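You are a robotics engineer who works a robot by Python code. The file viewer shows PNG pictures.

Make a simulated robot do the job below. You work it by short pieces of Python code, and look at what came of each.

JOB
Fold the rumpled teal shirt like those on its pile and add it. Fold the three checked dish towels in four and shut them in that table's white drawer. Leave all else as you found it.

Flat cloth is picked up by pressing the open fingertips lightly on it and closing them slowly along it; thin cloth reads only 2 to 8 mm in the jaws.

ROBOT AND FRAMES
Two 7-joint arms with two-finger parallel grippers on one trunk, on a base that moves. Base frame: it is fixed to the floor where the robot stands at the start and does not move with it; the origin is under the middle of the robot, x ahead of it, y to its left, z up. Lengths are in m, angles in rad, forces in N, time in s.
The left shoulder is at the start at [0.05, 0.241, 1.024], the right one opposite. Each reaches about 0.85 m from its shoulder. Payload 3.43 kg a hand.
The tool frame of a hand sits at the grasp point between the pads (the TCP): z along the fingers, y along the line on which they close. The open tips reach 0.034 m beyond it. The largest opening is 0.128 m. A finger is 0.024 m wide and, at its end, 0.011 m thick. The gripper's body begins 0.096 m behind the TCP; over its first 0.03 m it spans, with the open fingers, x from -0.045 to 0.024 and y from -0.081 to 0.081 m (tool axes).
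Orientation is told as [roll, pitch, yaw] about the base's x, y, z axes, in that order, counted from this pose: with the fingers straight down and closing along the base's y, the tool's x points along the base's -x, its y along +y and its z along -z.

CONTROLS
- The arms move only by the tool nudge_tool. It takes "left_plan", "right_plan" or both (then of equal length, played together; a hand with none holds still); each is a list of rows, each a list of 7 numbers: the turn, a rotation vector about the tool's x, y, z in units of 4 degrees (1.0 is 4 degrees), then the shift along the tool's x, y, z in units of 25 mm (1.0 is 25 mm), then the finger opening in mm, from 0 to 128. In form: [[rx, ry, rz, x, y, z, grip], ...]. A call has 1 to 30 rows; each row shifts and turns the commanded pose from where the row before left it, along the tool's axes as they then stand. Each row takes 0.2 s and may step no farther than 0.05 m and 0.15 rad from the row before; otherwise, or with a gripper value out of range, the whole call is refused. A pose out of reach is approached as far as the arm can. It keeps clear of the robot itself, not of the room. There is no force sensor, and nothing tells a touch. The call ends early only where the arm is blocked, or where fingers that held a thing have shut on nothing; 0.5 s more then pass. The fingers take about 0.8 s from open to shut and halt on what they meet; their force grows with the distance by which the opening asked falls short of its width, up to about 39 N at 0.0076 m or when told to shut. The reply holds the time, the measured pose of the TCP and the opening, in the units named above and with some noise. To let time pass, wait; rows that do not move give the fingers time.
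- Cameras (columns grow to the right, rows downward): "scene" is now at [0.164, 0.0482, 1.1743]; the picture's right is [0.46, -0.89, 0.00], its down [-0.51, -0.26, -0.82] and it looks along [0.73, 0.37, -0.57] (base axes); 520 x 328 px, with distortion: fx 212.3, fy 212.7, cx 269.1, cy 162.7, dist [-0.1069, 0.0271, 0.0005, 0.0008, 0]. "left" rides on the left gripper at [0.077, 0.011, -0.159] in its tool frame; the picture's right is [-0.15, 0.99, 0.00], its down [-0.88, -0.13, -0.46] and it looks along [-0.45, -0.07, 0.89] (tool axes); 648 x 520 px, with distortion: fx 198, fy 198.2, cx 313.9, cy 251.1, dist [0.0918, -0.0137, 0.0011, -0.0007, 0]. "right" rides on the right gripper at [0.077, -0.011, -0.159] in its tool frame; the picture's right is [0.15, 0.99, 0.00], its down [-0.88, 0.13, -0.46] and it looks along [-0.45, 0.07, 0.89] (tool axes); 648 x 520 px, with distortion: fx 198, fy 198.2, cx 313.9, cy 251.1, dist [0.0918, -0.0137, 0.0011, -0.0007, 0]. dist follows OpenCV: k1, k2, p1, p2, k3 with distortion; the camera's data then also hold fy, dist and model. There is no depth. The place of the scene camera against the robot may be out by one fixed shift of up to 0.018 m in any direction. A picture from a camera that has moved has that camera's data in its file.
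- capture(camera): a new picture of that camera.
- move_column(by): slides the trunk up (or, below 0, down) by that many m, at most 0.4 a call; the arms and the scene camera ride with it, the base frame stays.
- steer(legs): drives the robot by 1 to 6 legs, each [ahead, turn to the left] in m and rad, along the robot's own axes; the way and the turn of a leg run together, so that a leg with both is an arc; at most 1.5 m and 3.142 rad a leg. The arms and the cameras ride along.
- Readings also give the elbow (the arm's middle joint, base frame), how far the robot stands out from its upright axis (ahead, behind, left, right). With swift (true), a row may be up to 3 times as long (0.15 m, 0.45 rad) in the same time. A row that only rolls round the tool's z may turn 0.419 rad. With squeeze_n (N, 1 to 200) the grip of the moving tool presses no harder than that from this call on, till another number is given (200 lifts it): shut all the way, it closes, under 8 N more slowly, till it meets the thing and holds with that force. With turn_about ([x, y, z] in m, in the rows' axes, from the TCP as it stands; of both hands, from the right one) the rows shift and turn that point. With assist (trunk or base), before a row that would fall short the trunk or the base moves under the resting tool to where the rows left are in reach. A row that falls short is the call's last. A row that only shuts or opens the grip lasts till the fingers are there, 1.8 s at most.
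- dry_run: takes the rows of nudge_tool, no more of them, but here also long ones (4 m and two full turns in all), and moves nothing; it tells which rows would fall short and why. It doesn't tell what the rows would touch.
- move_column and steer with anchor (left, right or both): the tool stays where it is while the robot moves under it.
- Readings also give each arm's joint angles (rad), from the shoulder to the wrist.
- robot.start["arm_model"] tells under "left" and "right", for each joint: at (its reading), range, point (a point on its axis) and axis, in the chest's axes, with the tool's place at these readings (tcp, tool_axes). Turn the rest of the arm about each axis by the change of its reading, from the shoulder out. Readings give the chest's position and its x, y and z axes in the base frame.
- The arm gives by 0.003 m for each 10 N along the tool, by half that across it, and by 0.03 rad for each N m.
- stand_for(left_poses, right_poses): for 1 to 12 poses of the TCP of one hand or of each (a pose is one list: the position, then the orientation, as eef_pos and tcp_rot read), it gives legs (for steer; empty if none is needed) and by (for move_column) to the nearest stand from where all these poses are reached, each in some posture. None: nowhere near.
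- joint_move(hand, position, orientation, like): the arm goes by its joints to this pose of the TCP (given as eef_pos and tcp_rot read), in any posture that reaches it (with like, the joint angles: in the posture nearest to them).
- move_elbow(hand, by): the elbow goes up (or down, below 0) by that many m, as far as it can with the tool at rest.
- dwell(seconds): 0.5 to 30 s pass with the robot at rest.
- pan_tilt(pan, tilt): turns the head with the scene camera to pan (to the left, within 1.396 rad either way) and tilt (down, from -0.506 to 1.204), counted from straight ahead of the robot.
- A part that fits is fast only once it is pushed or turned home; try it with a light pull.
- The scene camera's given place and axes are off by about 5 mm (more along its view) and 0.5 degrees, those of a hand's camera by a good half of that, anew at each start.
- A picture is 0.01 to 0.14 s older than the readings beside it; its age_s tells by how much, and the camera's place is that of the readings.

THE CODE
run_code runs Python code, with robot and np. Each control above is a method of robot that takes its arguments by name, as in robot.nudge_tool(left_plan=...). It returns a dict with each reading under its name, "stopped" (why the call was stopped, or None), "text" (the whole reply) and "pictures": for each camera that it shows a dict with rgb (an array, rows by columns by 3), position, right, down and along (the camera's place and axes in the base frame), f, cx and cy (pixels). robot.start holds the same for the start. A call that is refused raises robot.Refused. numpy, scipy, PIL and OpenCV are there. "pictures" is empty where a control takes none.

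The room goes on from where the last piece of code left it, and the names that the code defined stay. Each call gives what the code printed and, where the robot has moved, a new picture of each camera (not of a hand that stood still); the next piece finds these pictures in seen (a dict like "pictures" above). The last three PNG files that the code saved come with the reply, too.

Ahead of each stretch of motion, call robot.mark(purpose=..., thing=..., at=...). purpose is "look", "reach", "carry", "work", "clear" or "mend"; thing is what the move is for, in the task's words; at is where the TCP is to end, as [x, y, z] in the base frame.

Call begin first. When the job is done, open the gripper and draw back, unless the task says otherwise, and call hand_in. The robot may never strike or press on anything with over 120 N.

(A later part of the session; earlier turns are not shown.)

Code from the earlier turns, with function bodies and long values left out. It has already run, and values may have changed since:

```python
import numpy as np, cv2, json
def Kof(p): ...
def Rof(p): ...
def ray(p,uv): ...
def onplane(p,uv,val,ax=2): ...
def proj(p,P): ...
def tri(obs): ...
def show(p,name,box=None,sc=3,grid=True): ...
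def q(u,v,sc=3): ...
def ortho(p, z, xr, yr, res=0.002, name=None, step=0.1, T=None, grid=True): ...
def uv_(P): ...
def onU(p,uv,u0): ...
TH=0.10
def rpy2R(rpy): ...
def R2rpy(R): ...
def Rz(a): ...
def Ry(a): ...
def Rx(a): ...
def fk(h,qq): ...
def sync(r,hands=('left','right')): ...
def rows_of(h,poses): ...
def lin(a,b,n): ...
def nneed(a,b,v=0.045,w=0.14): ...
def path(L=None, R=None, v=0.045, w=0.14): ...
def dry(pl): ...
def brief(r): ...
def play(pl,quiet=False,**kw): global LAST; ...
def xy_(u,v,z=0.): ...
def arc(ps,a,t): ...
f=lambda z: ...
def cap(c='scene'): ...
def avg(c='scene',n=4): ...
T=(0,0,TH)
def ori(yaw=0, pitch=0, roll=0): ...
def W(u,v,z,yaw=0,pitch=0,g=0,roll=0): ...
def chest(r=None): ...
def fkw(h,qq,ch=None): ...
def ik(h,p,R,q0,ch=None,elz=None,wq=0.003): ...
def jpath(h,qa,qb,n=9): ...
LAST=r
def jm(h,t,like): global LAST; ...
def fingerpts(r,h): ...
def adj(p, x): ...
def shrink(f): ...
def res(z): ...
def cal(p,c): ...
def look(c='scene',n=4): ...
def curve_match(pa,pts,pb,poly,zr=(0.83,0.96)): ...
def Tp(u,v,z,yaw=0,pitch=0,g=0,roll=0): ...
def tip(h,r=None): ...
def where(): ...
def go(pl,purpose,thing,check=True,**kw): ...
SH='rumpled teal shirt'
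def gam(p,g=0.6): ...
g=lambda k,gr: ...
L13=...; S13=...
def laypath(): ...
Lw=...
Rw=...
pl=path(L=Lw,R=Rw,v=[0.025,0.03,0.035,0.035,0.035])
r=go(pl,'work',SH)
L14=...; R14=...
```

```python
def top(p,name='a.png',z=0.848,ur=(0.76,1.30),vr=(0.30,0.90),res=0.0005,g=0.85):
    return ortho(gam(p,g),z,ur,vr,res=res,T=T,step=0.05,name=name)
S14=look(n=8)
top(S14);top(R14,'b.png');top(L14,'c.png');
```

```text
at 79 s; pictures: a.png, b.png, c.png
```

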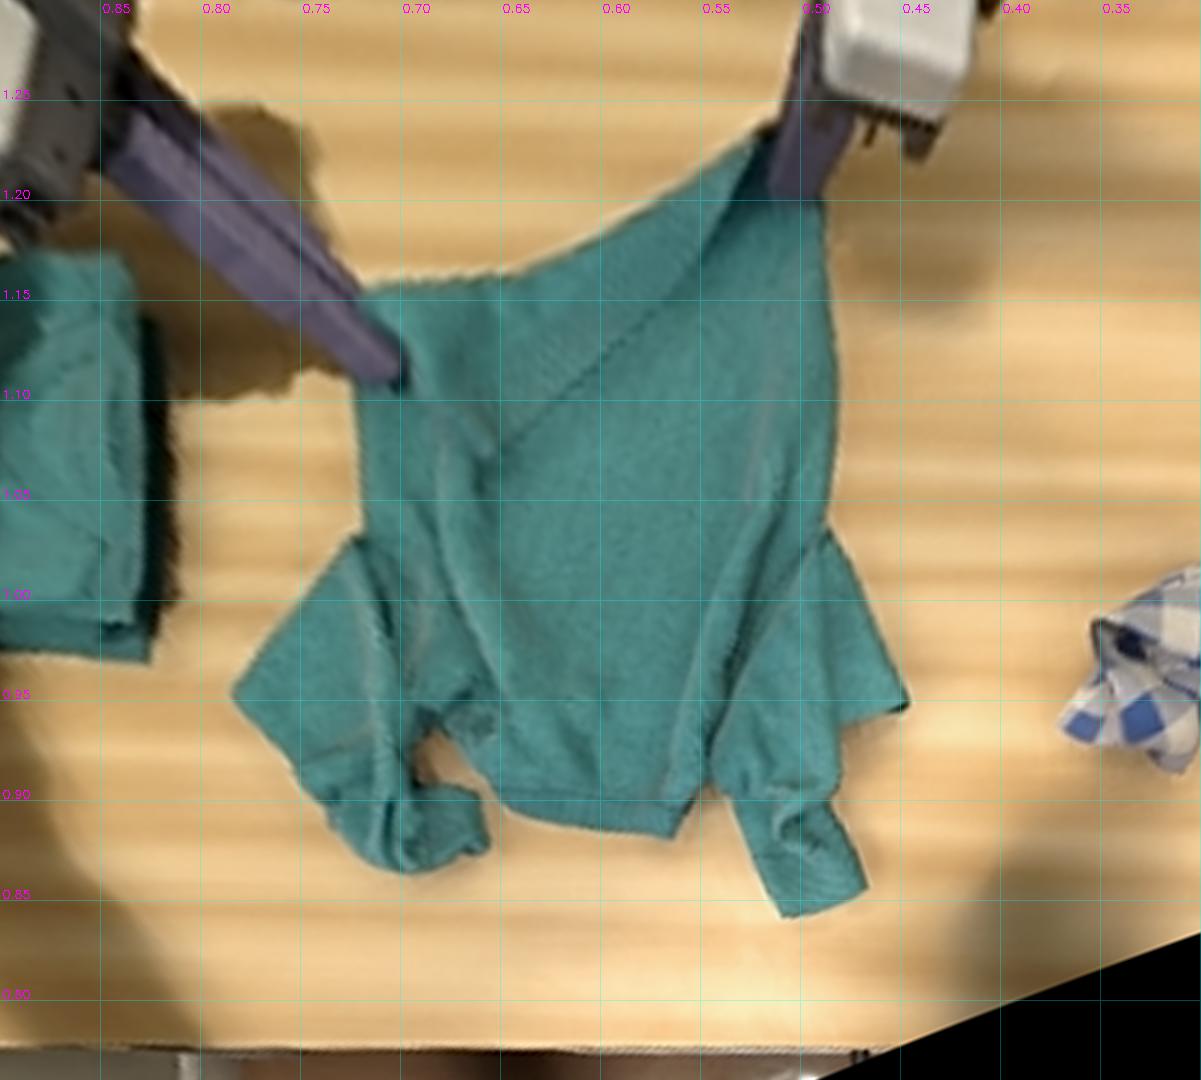

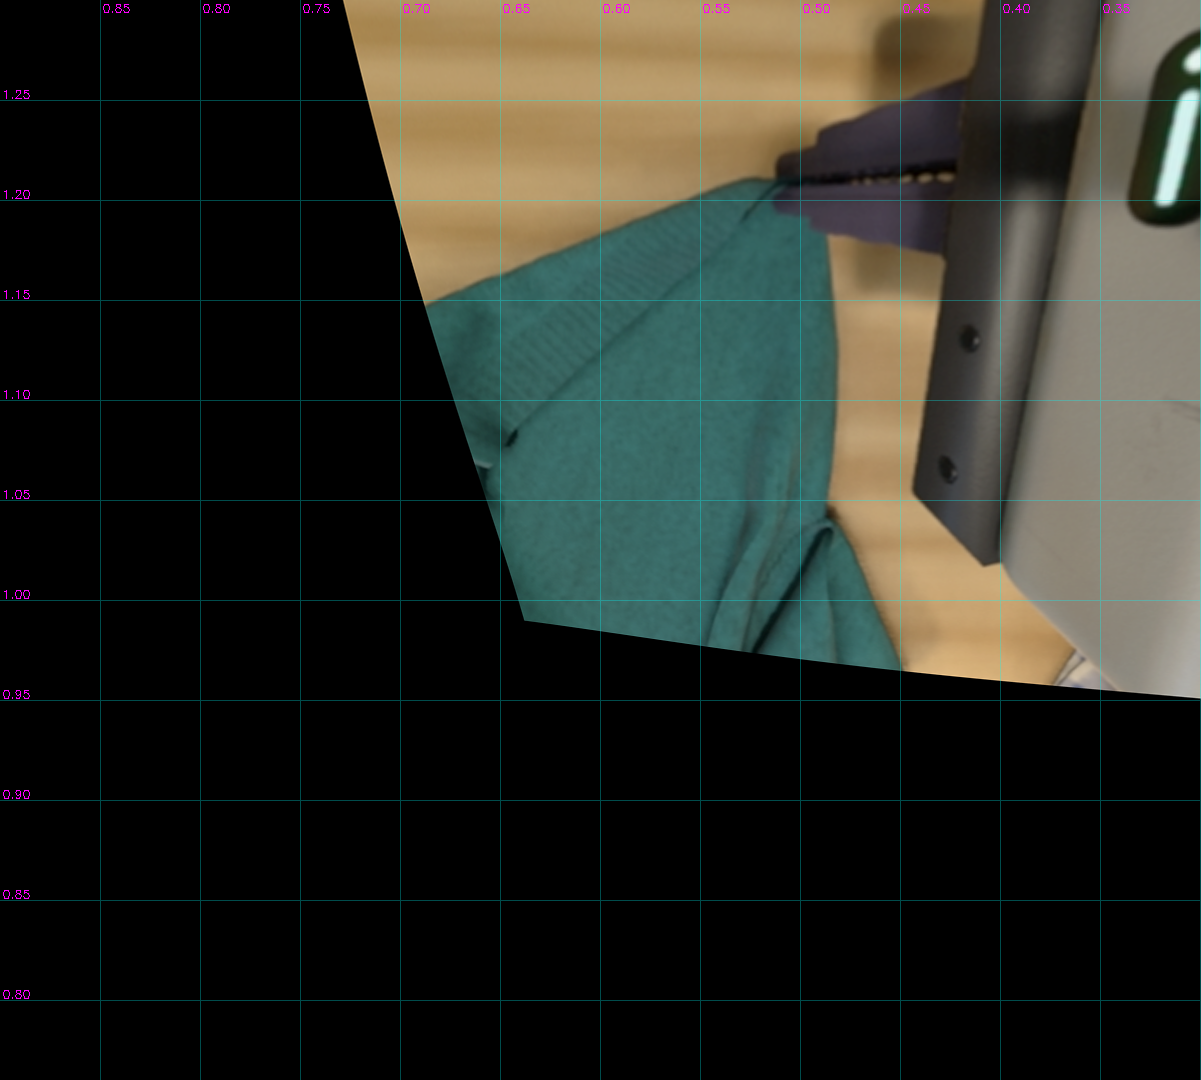

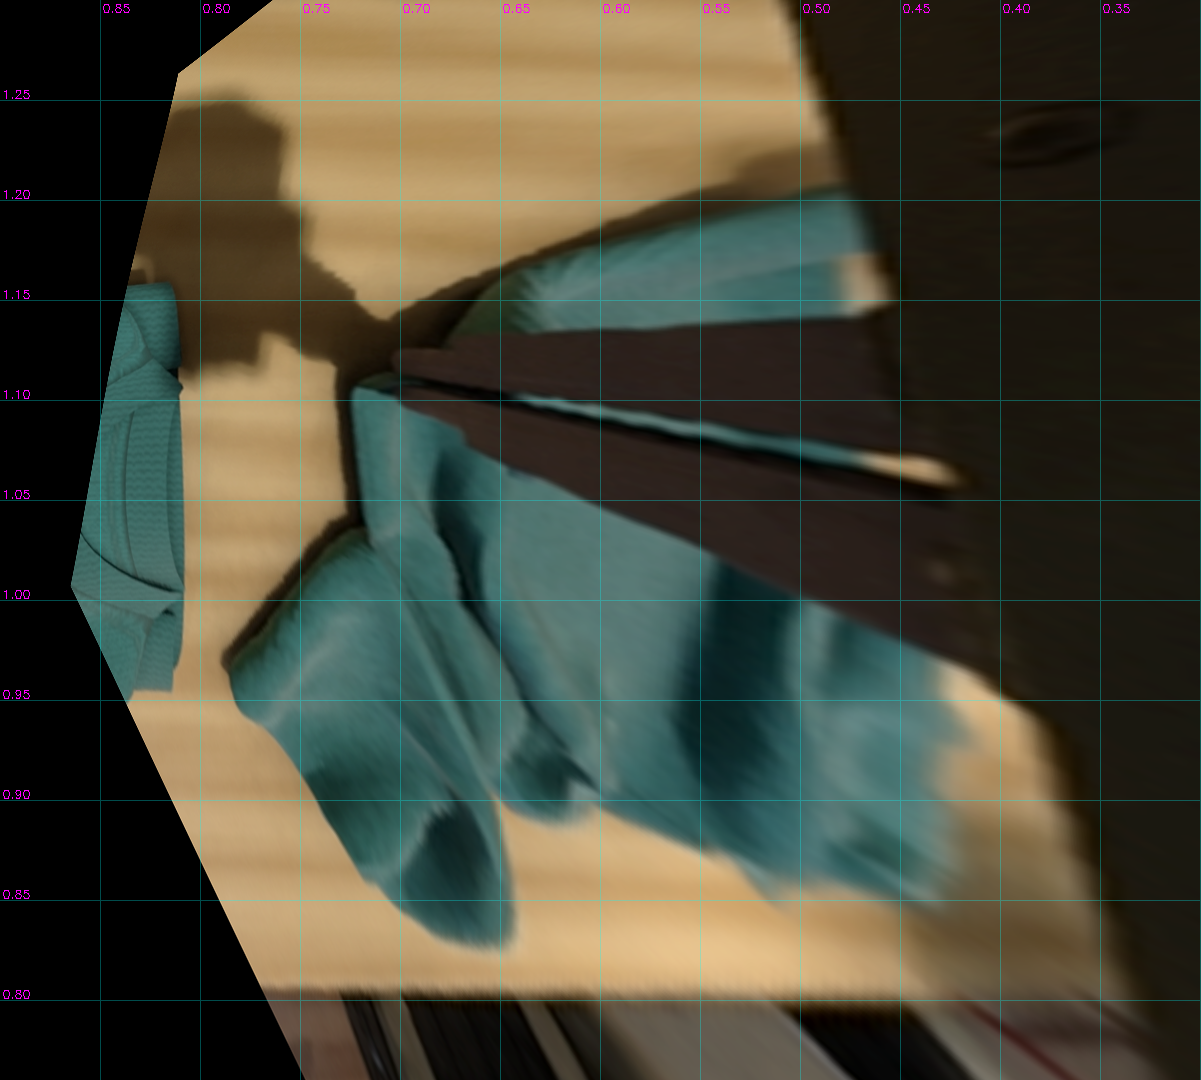

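```python
pl=path(L=[Tp(1.112,0.70,0.860,-90,30,30,-10),Tp(1.11,0.715,0.895,-98,24,40,-5),Tp(1.09,0.675,0.92,-128,5,44,0)],v=0.03)
r=go(pl,'reach',SH)
if r:
    S15=look(n=4);L15=look('left',4);R15=look('right',4)
    show(gam(L15,0.6),'a.png',box=(200,120,440,310),sc=5)
    top(L15,'b.png',z=0.853,ur=(0.98,1.24),vr=(0.52,0.80),res=0.0003)
    top(S15,'c.png',z=0.853,ur=(0.98,1.24),vr=(0.52,0.80),res=0.0003)
```

```text
DRY 8 every row is in reach
t 81.1 stopped None base [0.5629, 0.4997, 0.237] chest z 1.2145 out [0.63, 0.28, 0.46, 0.38]
  left [1.0198 0.7834 0.9546] [ 0.005 -0.087 -2.135] gap 0.0435 err mm [1.1 0.4 0.7] 0.005 q [1.677, 0.581, -1.812, 1.47, 1.766, -1.389, -1.518] el [0.779, 0.96, 1.239]
  right [1.1386 0.61   0.8983] [ 0.209  0.314 -1.47 ] gap 0.0026 err mm [0.8 0.6 0.7] 0.001 q [1.662, 0.279, -2.047, 1.304, -1.417, 0.791, -0.407] el [0.977, 0.283, 1.233]
left tip [1.0912 0.6752 0.9207] elbow [0.8709 0.8774 1.239 ]
right tip [1.2009 0.5036 0.8667] elbow [1.0004 0.184  1.233 ]
at 81 s; pictures: scene, left, a.png, b.png, c.png
```

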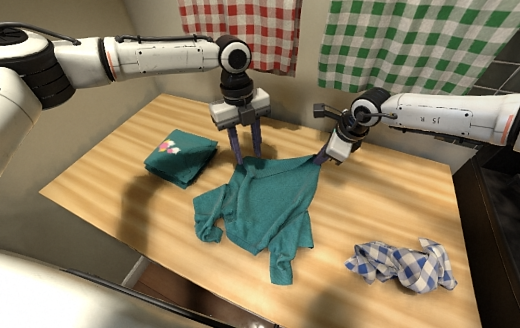

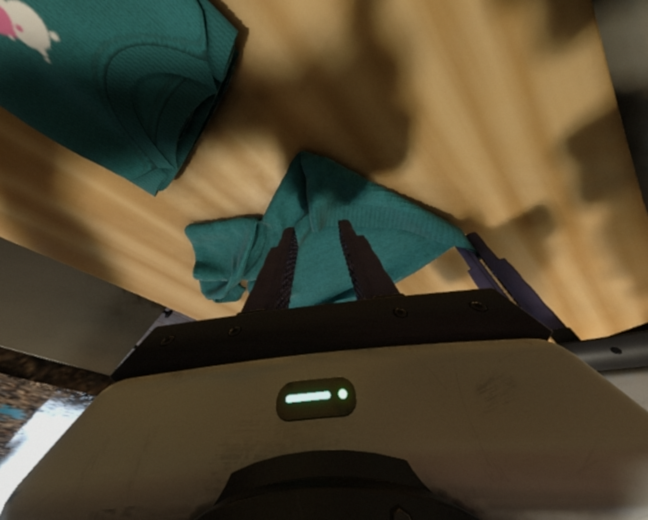

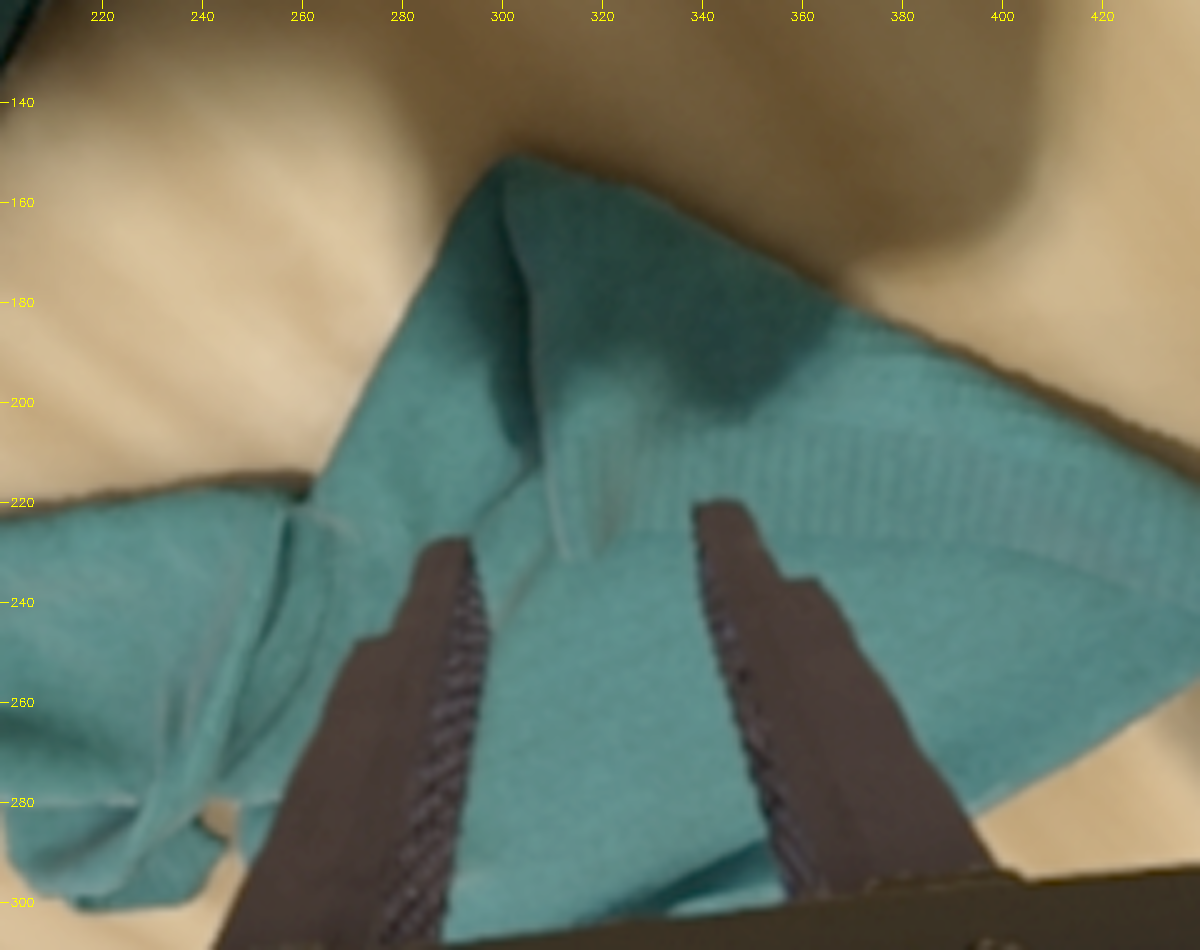

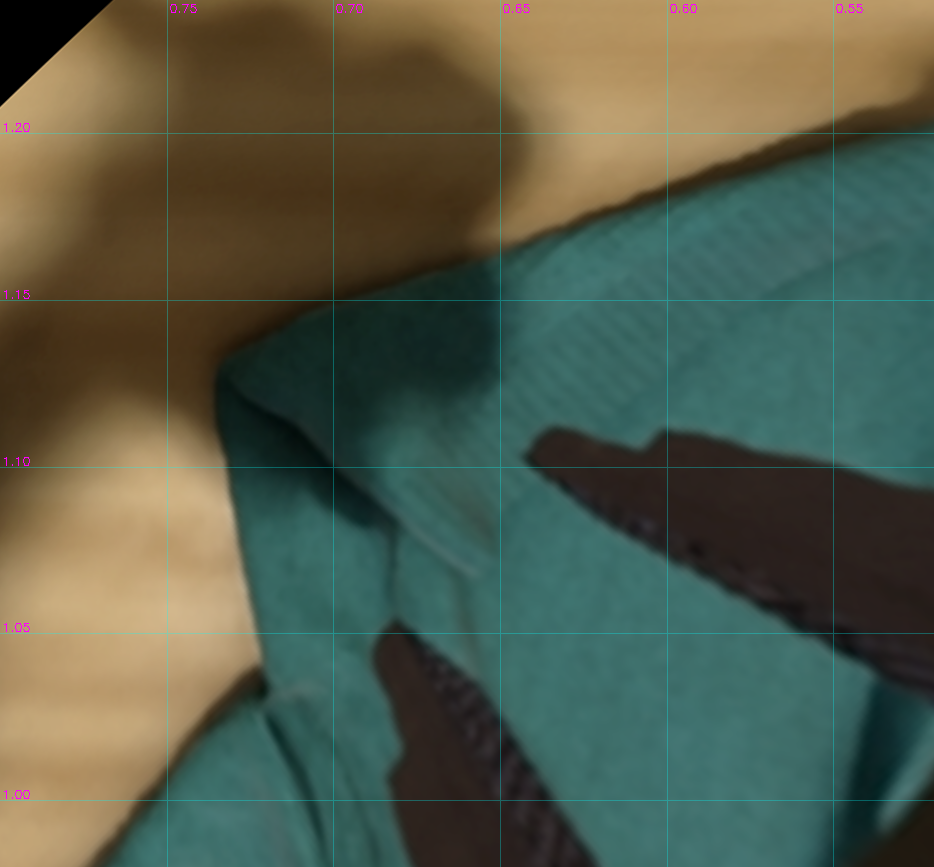

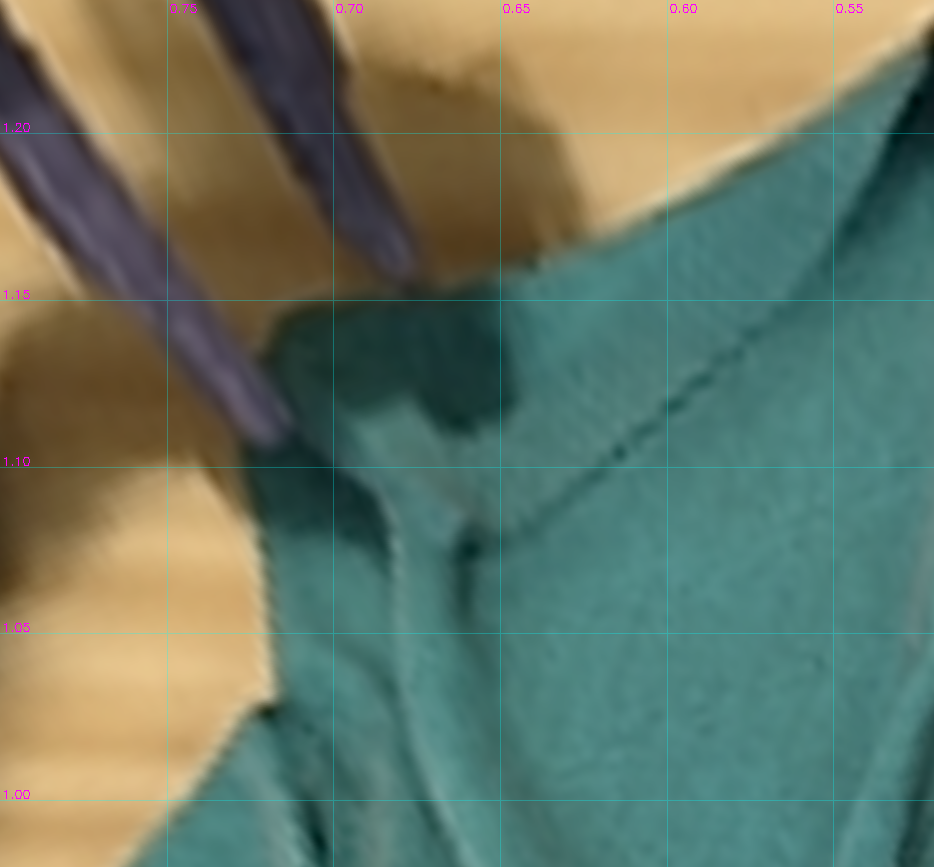

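```python
show(gam(R15,0.6),'a.png',box=(90,0,330,130),sc=5)
show(gam(L15,0.6),'b.png',box=(280,180,380,260),sc=10)
show(gam(S15,0.8),'c.png',box=(225,150,305,215),sc=12)
def stereo(pa,pb,u,v,half=0.015,zr=(0.83,0.90),res=0.0006):
    g1=np.arange(-half,half+1e-9,res);U,Vv=np.meshgrid(u+g1,v+g1);best=[]
    ia,ib=[cv2.GaussianBlur(p['rgb'].astype(np.float32).sum(2),(0,0),0.7) for p in (pa,pb)]
    zs=np.arange(zr[0],zr[1],0.001)
    for z in zs:
        Pw=np.c_[U.ravel(),Vv.ravel(),np.full(U.size,z)]@Rz(TH).T;o=[]
        for p,im in ((pa,ia),(pb,ib)):
            w=proj(p,Pw).astype(np.float32).reshape(U.shape+(2,));a=cv2.remap(im,w[...,0],w[...,1],cv2.INTER_LINEAR)
            a=a-cv2.GaussianBlur(a,(0,0),5);o.append(a/(np.linalg.norm(a)+1e-6))
        best.append((o[0]*o[1]).sum())
    i=int(np.argmax(best));return round(zs[i],4),round(float(best[i]),2)
for u,v in [(1.10,0.635),(1.12,0.61),(1.14,0.59),(1.08,0.655),(1.05,0.6),(1.04,0.57),(1.07,0.58),(1.13,0.64)]:
    print(u,v,stereo(L15,R15,u,v),stereo(S15,R15,u,v),stereo(S15,L15,u,v))
```

```text
1.1 0.635 (np.float64(0.834), 0.19) (np.float64(0.842), 0.62) (np.float64(0.839), 0.27)
1.12 0.61 (np.float64(0.873), 0.18) (np.float64(0.842), 0.63) (np.float64(0.881), 0.19)
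1.14 0.59 (np.float64(0.851), 0.58) (np.float64(0.843), 0.59) (np.float64(0.847), 0.54)
1.08 0.655 (np.float64(0.865), 0.17) (np.float64(0.839), 0.31) (np.float64(0.863), 0.23)
1.05 0.6 (np.float64(0.883), 0.14) (np.float64(0.837), 0.52) (np.float64(0.876), 0.27)
1.04 0.57 (np.float64(0.84), 0.19) (np.float64(0.837), 0.46) (np.float64(0.896), 0.23)
1.07 0.58 (np.float64(0.874), 0.13) (np.float64(0.836), 0.51) (np.float64(0.86), 0.24)
1.13 0.64 (np.float64(0.848), 0.55) (np.float64(0.839), 0.75) (np.float64(0.845), 0.75)
at 81 s; pictures: a.png, b.png, c.png
```

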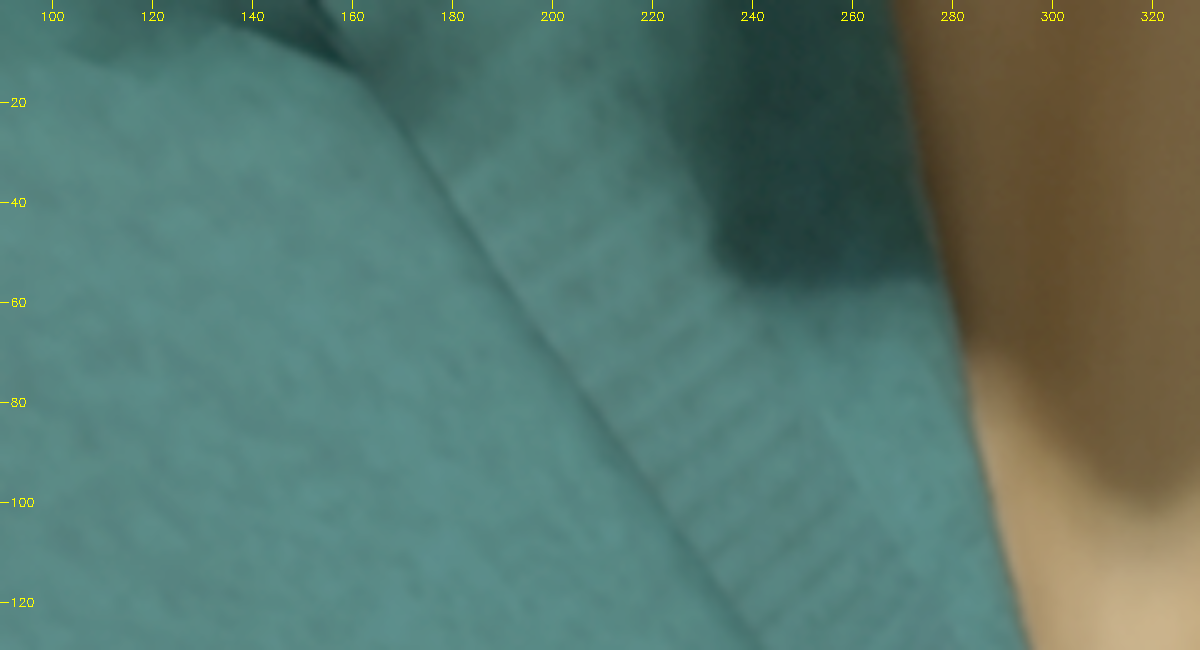

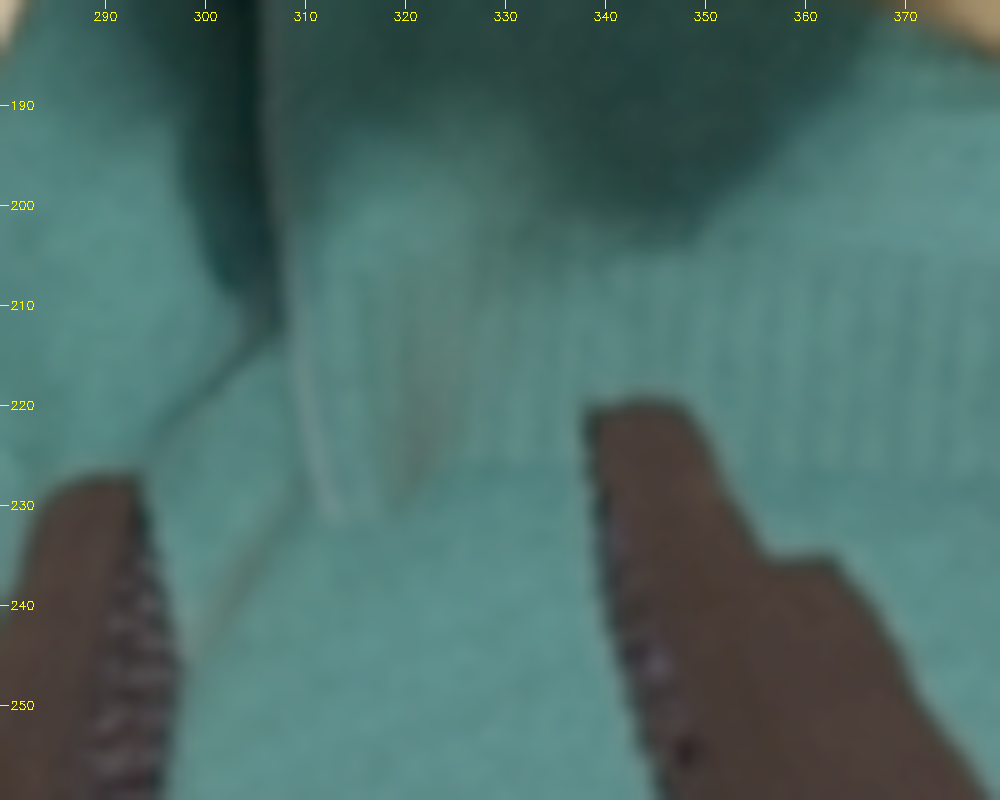

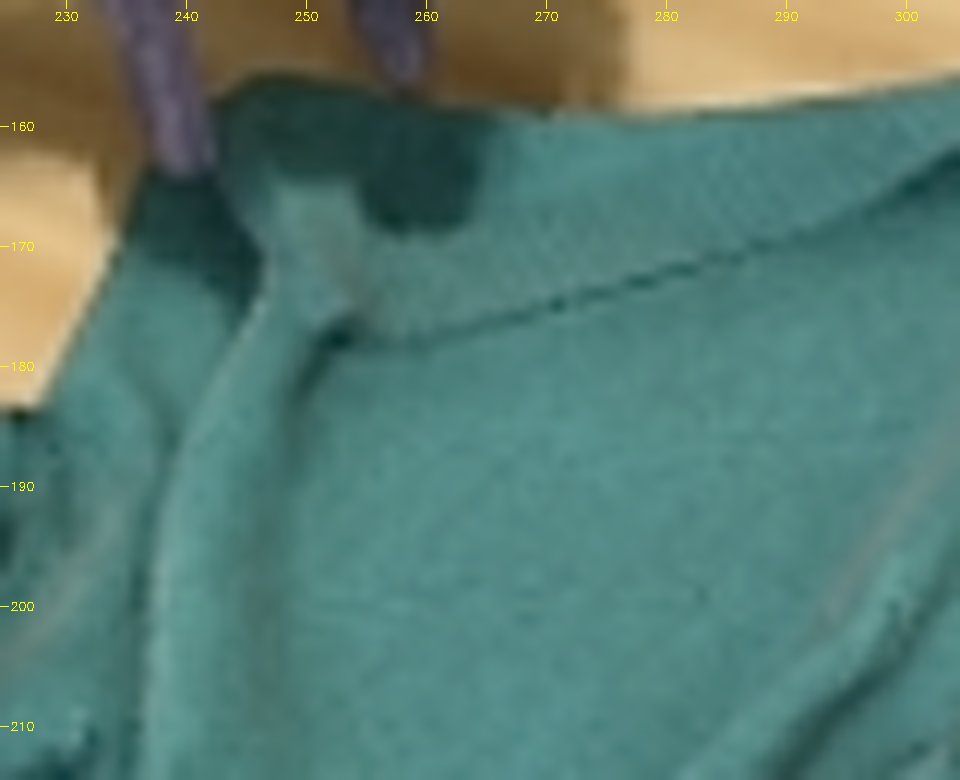

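```python
def closing(f,gs=(None,),g0=34,step=8):
    # f(frac,grip) -> pose ; slow close
    seq=[g for g in np.arange(g0-step,13,-step)]+[0]
    out=[f((k+1)/len(seq),float(g)) for k,g in enumerate(seq)]
    return out+[out[-1]]
pl=path(L=[Tp(1.105,0.699,0.875,-128,0,34,12),Tp(1.106,0.698,0.849,-128,0,34,12)],v=[0.03,0.015])
r=go(pl,'reach',SH)
a=look('left',3);show(gam(a,0.6),'a.png',box=(260,150,380,280),sc=8)
pl={'left':closing(lambda f,g:Tp(1.106+0.003*f,0.698-0.002*f,0.849+0.001*f,-128,0,g,12),g0=34,step=7)}
r=go(pl,'reach',SH,check=False)
a=look('left',3);show(gam(a,0.6),'b.png',box=(260,150,380,280),sc=8)
b=look(n=3);show(gam(b,0.8),'c.png',box=(210,140,305,215),sc=10)
```

```text
DRY 4 every row is in reach
t 82.4 stopped None base [0.5629, 0.4997, 0.237] chest z 1.2165 out [0.63, 0.28, 0.5, 0.38]
  left [1.0265 0.8089 0.8828] [ 0.213 -0.002 -2.136] gap 0.0345 err mm [1.7 0.2 0.5] 0.005 q [1.548, 0.733, -1.866, 1.611, 1.522, -1.049, -1.48] el [0.745, 0.992, 1.205]
  right [1.1386 0.6098 0.898 ] [ 0.209  0.314 -1.47 ] gap 0.0026 err mm [0.8 0.4 0.4] 0.001 q [1.658, 0.278, -2.049, 1.302, -1.419, 0.787, -0.407] el [0.977, 0.284, 1.234]
left tip [1.1077 0.6979 0.8496] elbow [0.8403 0.9127 1.205 ]
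right tip [1.2008 0.5034 0.8664] elbow [1.0005 0.185  1.234 ]
t 83.9 stopped None base [0.5629, 0.4997, 0.237] chest z 1.2165 out [0.63, 0.28, 0.5, 0.38]
  left [1.0295 0.8073 0.8842] [ 0.215 -0.002 -2.136] gap 0.0049 err mm [1.5 0.3 0.9] 0.006 q [1.548, 0.724, -1.861, 1.6, 1.525, -1.052, -1.484] el [0.747, 0.991, 1.205]
  right [1.1386 0.6098 0.8983] [ 0.209  0.314 -1.47 ] gap 0.0026 err mm [0.8 0.4 0.7] 0.001 q [1.658, 0.278, -2.049, 1.302, -1.419, 0.789, -0.407] el [0.977, 0.284, 1.234]
left tip [1.1106 0.696  0.851 ] elbow [0.8422 0.9115 1.205 ]
right tip [1.2008 0.5034 0.8667] elbow [1.0005 0.185  1.234 ]
at 84 s; pictures: scene, left, a.png, b.png, c.png
```

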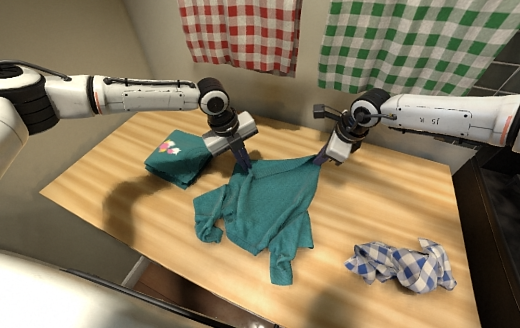

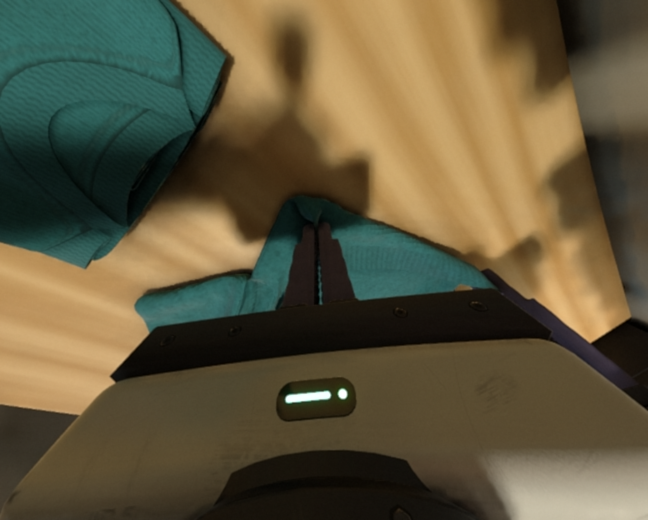

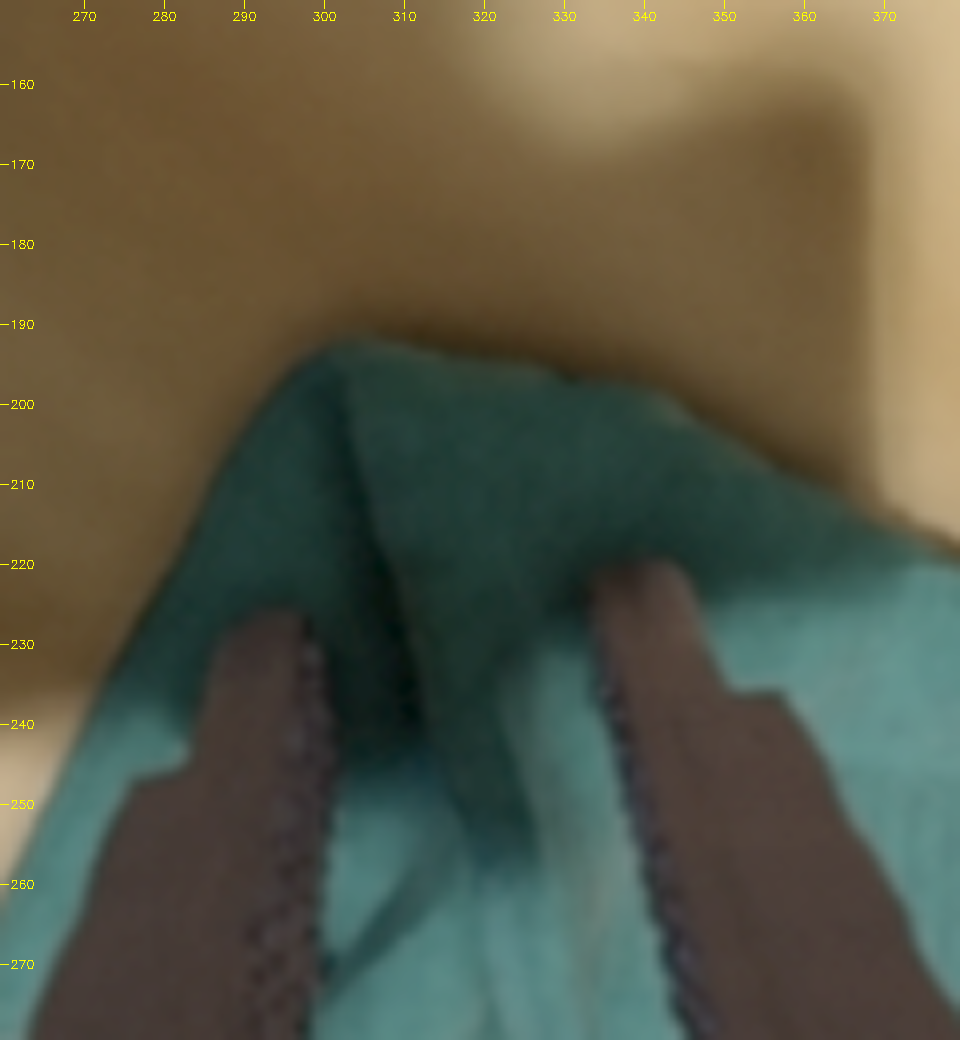

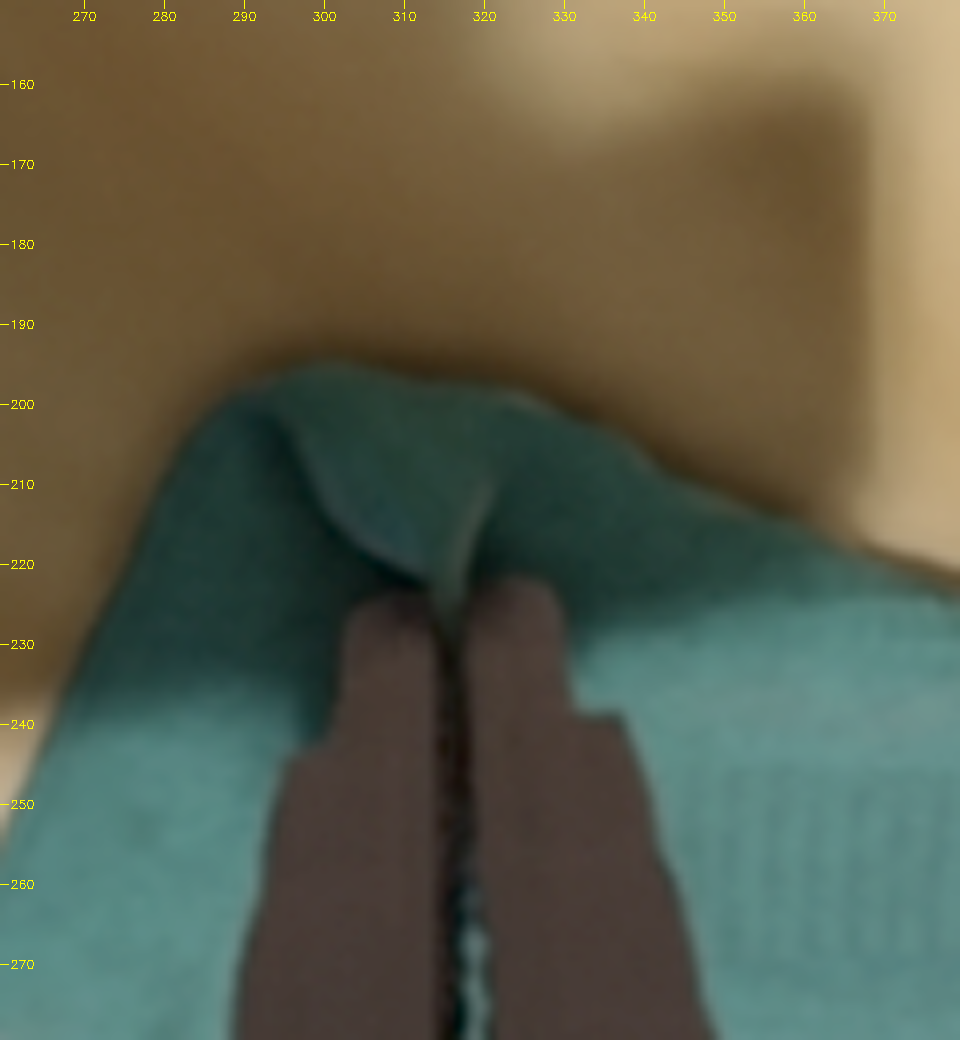

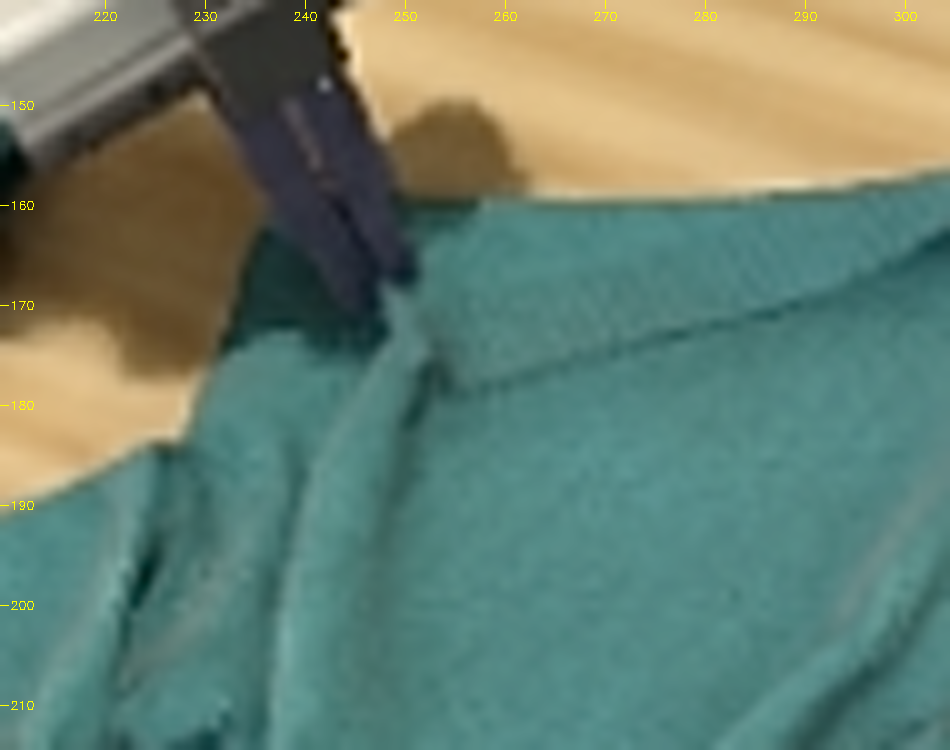

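```python
brief(LAST)
pl=path(L=[Tp(1.125,0.702,0.878,-100,0,0,6),Tp(1.155,0.712,0.885,-55,3,0,0),Tp(1.178,0.718,0.868,-8,10,0,0)],v=0.025,w=0.14)
r=go(pl,'work',SH)
if r:
    S16=look(n=4);top(S16)
    a=look('left',3);show(gam(a,0.6),'b.png',box=(120,0,520,320),sc=3)
    a=look('right',3);show(gam(a,0.6),'c.png',box=(60,0,440,320),sc=3)
```

```text
t 83.9 stopped None base [0.5629, 0.4997, 0.237] chest z 1.2165 out [0.63, 0.28, 0.5, 0.38]
  left [1.0295 0.8073 0.8842] [ 0.215 -0.002 -2.136] gap 0.0049 err mm [1.5 0.3 0.9] 0.006 q [1.548, 0.724, -1.861, 1.6, 1.525, -1.052, -1.484] el [0.747, 0.991, 1.205]
  right [1.1386 0.6098 0.8983] [ 0.209  0.314 -1.47 ] gap 0.0026 err mm [0.8 0.4 0.7] 0.001 q [1.658, 0.278, -2.049, 1.302, -1.419, 0.789, -0.407] el [0.977, 0.284, 1.234]
DRY 16 every row is in reach
t 88.0 stopped None base [0.5629, 0.4997, 0.237] chest z 1.2121 out [0.63, 0.28, 0.46, 0.38]
  left [1.0953 0.8322 0.9022] [-0.002 -0.18  -0.04 ] gap 0.0023 err mm [ 0.8 -0.1  0.7] 0.006 q [1.599, 0.543, -1.88, 1.285, 1.597, -1.134, 0.475] el [0.788, 0.952, 1.214]
  right [1.1387 0.6099 0.8983] [ 0.209  0.314 -1.47 ] gap 0.0026 err mm [0.9 0.5 0.7] 0.001 q [1.67, 0.279, -2.053, 1.307, -1.408, 0.791, -0.408] el [0.977, 0.283, 1.233]
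left tip [1.1789 0.7178 0.8687] elbow [0.8791 0.8686 1.214 ]
right tip [1.2009 0.5035 0.8667] elbow [1.0004 0.184  1.233 ]
at 89 s; pictures: scene, left, a.png, b.png, c.png
```

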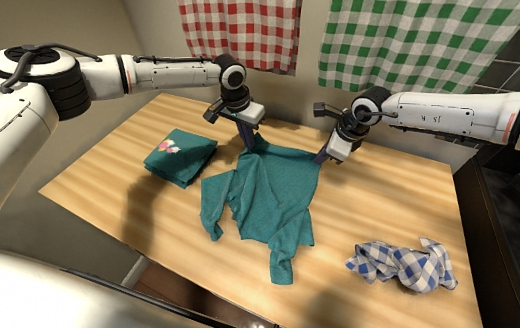

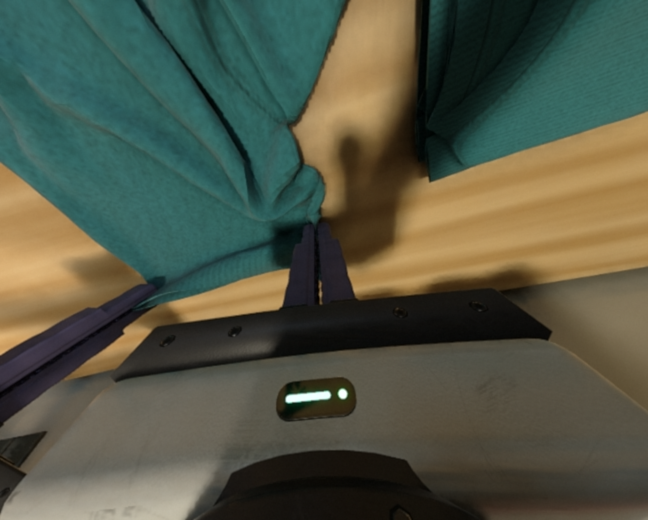

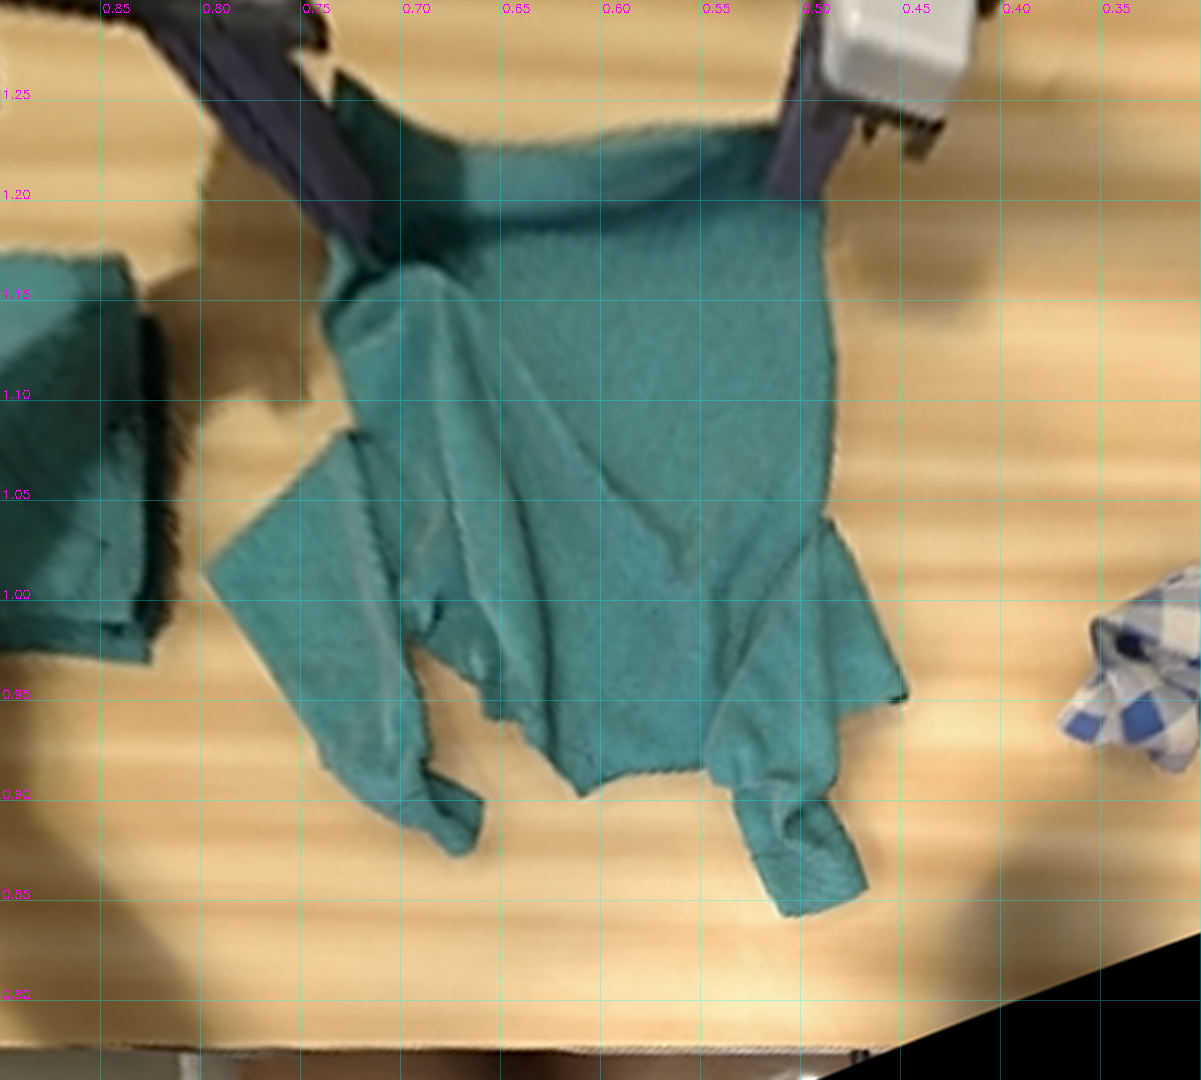

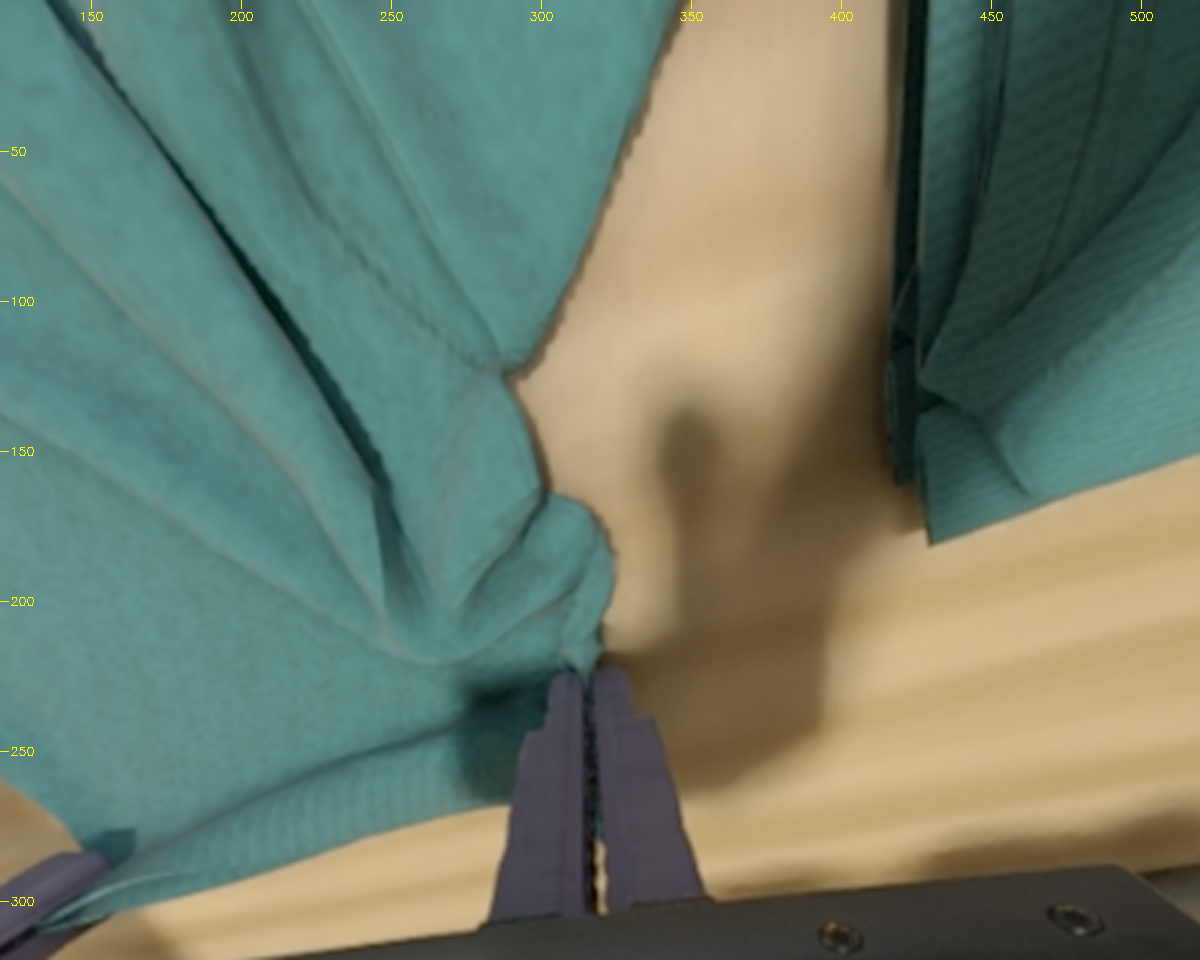

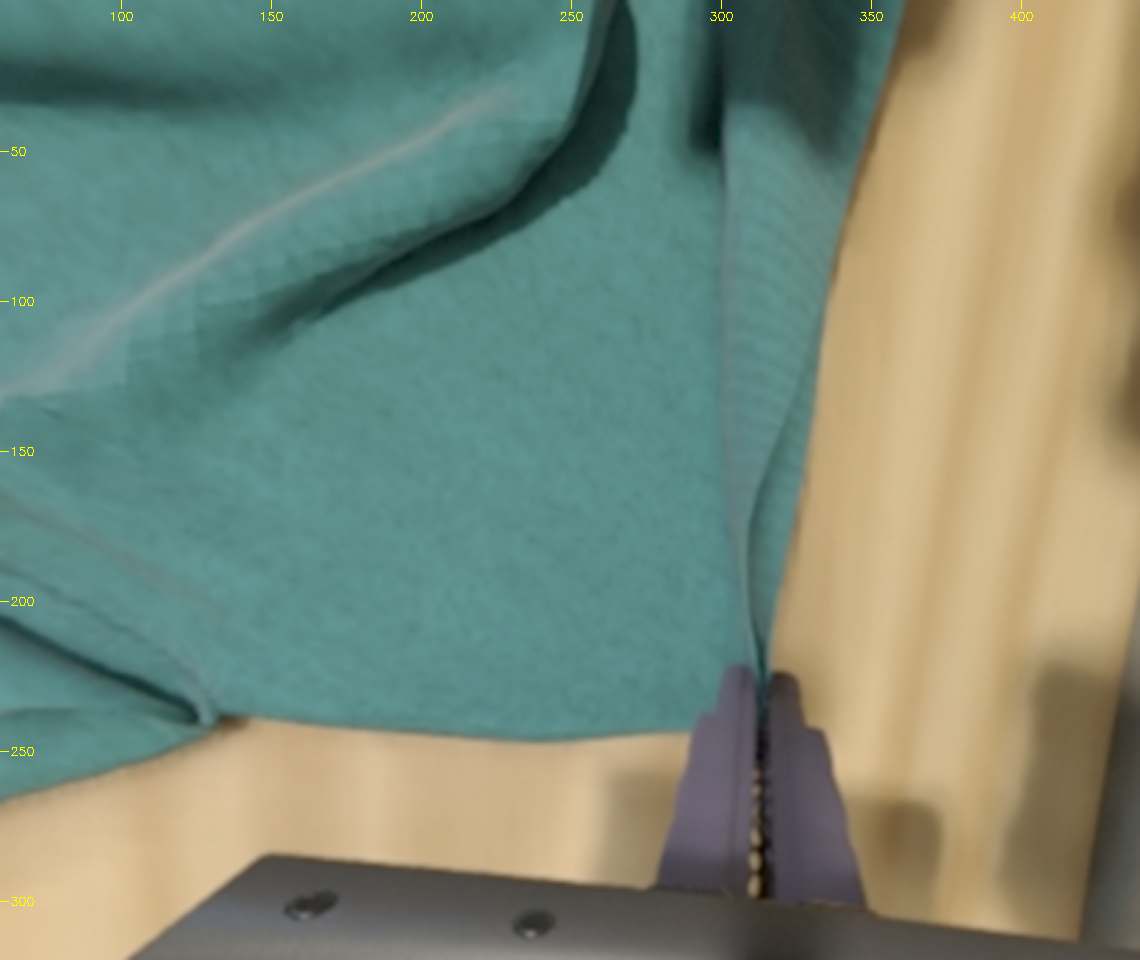

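```python
pl=path(L=[Tp(1.183,0.724,0.850,-5,10,0,-10),Tp(1.183,0.724,0.850,-5,10,26,-10),Tp(1.183,0.735,0.885,-8,10,30,-8)],
        R=[Tp(1.207,0.501,0.852,-90,-18,0,8),Tp(1.210,0.501,0.852,-90,-18,26,8),Tp(1.222,0.485,0.89,-90,-18,30,14)],v=0.025)
r=go(pl,'clear',SH)
if r:
    pl=path(L=[Tp(1.06,0.72,0.92,-45,8,50,0),Tp(0.91,0.705,0.905,-80,10,50,0)],R=[Tp(1.08,0.47,0.92,-85,-14,50,8),Tp(0.875,0.48,0.905,-78,-12,50,0)])
    r=go(pl,'reach',SH)
    S17=look(n=4);top(S17)
    L17=look('left',3);R17=look('right',3)
    top(L17,'b.png',z=0.845,ur=(0.8,1.12),vr=(0.56,0.86),res=0.0003,g=0.65);top(R17,'c.png',z=0.845,ur=(0.78,1.1),vr=(0.38,0.68),res=0.0003,g=0.65)
```

```text
DRY 5 every row is in reach
t 91.1 stopped None base [0.5629, 0.4997, 0.237] chest z 1.2141 out [0.64, 0.28, 0.47, 0.4]
  left [1.0995 0.8543 0.9197] [-0.141 -0.176 -0.037] gap 0.0302 err mm [ 1.4 -0.1  1.5] 0.003 q [1.573, 0.602, -1.798, 1.18, 1.752, -1.155, 0.253] el [0.775, 0.965, 1.21]
  right [1.1609 0.5944 0.9222] [ 0.248  0.314 -1.471] gap 0.0307 err mm [0.6 0.8 0.8] 0.004 q [1.7, 0.321, -2.037, 1.304, -1.412, 0.808, -0.44] el [0.976, 0.27, 1.244]
left tip [1.1845 0.7347 0.8866] elbow [0.8675 0.8828 1.21  ]
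right tip [1.2228 0.4857 0.8909] elbow [0.9981 0.1712 1.244 ]
DRY 10 every row is in reach
t 93.6 stopped None base [0.5629, 0.4997, 0.237] chest z 1.2145 out [0.4, 0.28, 0.58, 0.38]
  left [0.8347 0.7982 0.9382] [ 0.005 -0.176 -1.302] gap 0.0502 err mm [ 1.2  0.2 -0.3] 0.007 q [1.695, 1.189, -1.88, 2.297, 1.548, -1.232, -0.447] el [0.618, 1.051, 1.225]
  right [0.8251 0.5582 0.9378] [ 0.009  0.208 -1.264] gap 0.0496 err mm [ 0.2 -0.  -0.5] 0.010 q [1.927, 0.286, -2.047, 2.278, -1.614, 0.876, 0.304] el [0.962, 0.278, 1.311]
left tip [0.9114 0.705  0.9047] elbow [0.7198 0.9841 1.225 ]
right tip [0.8756 0.48   0.9045] elbow [0.9849 0.1806 1.311 ]
at 94 s; pictures: scene, right, left, a.png, b.png, c.png
```

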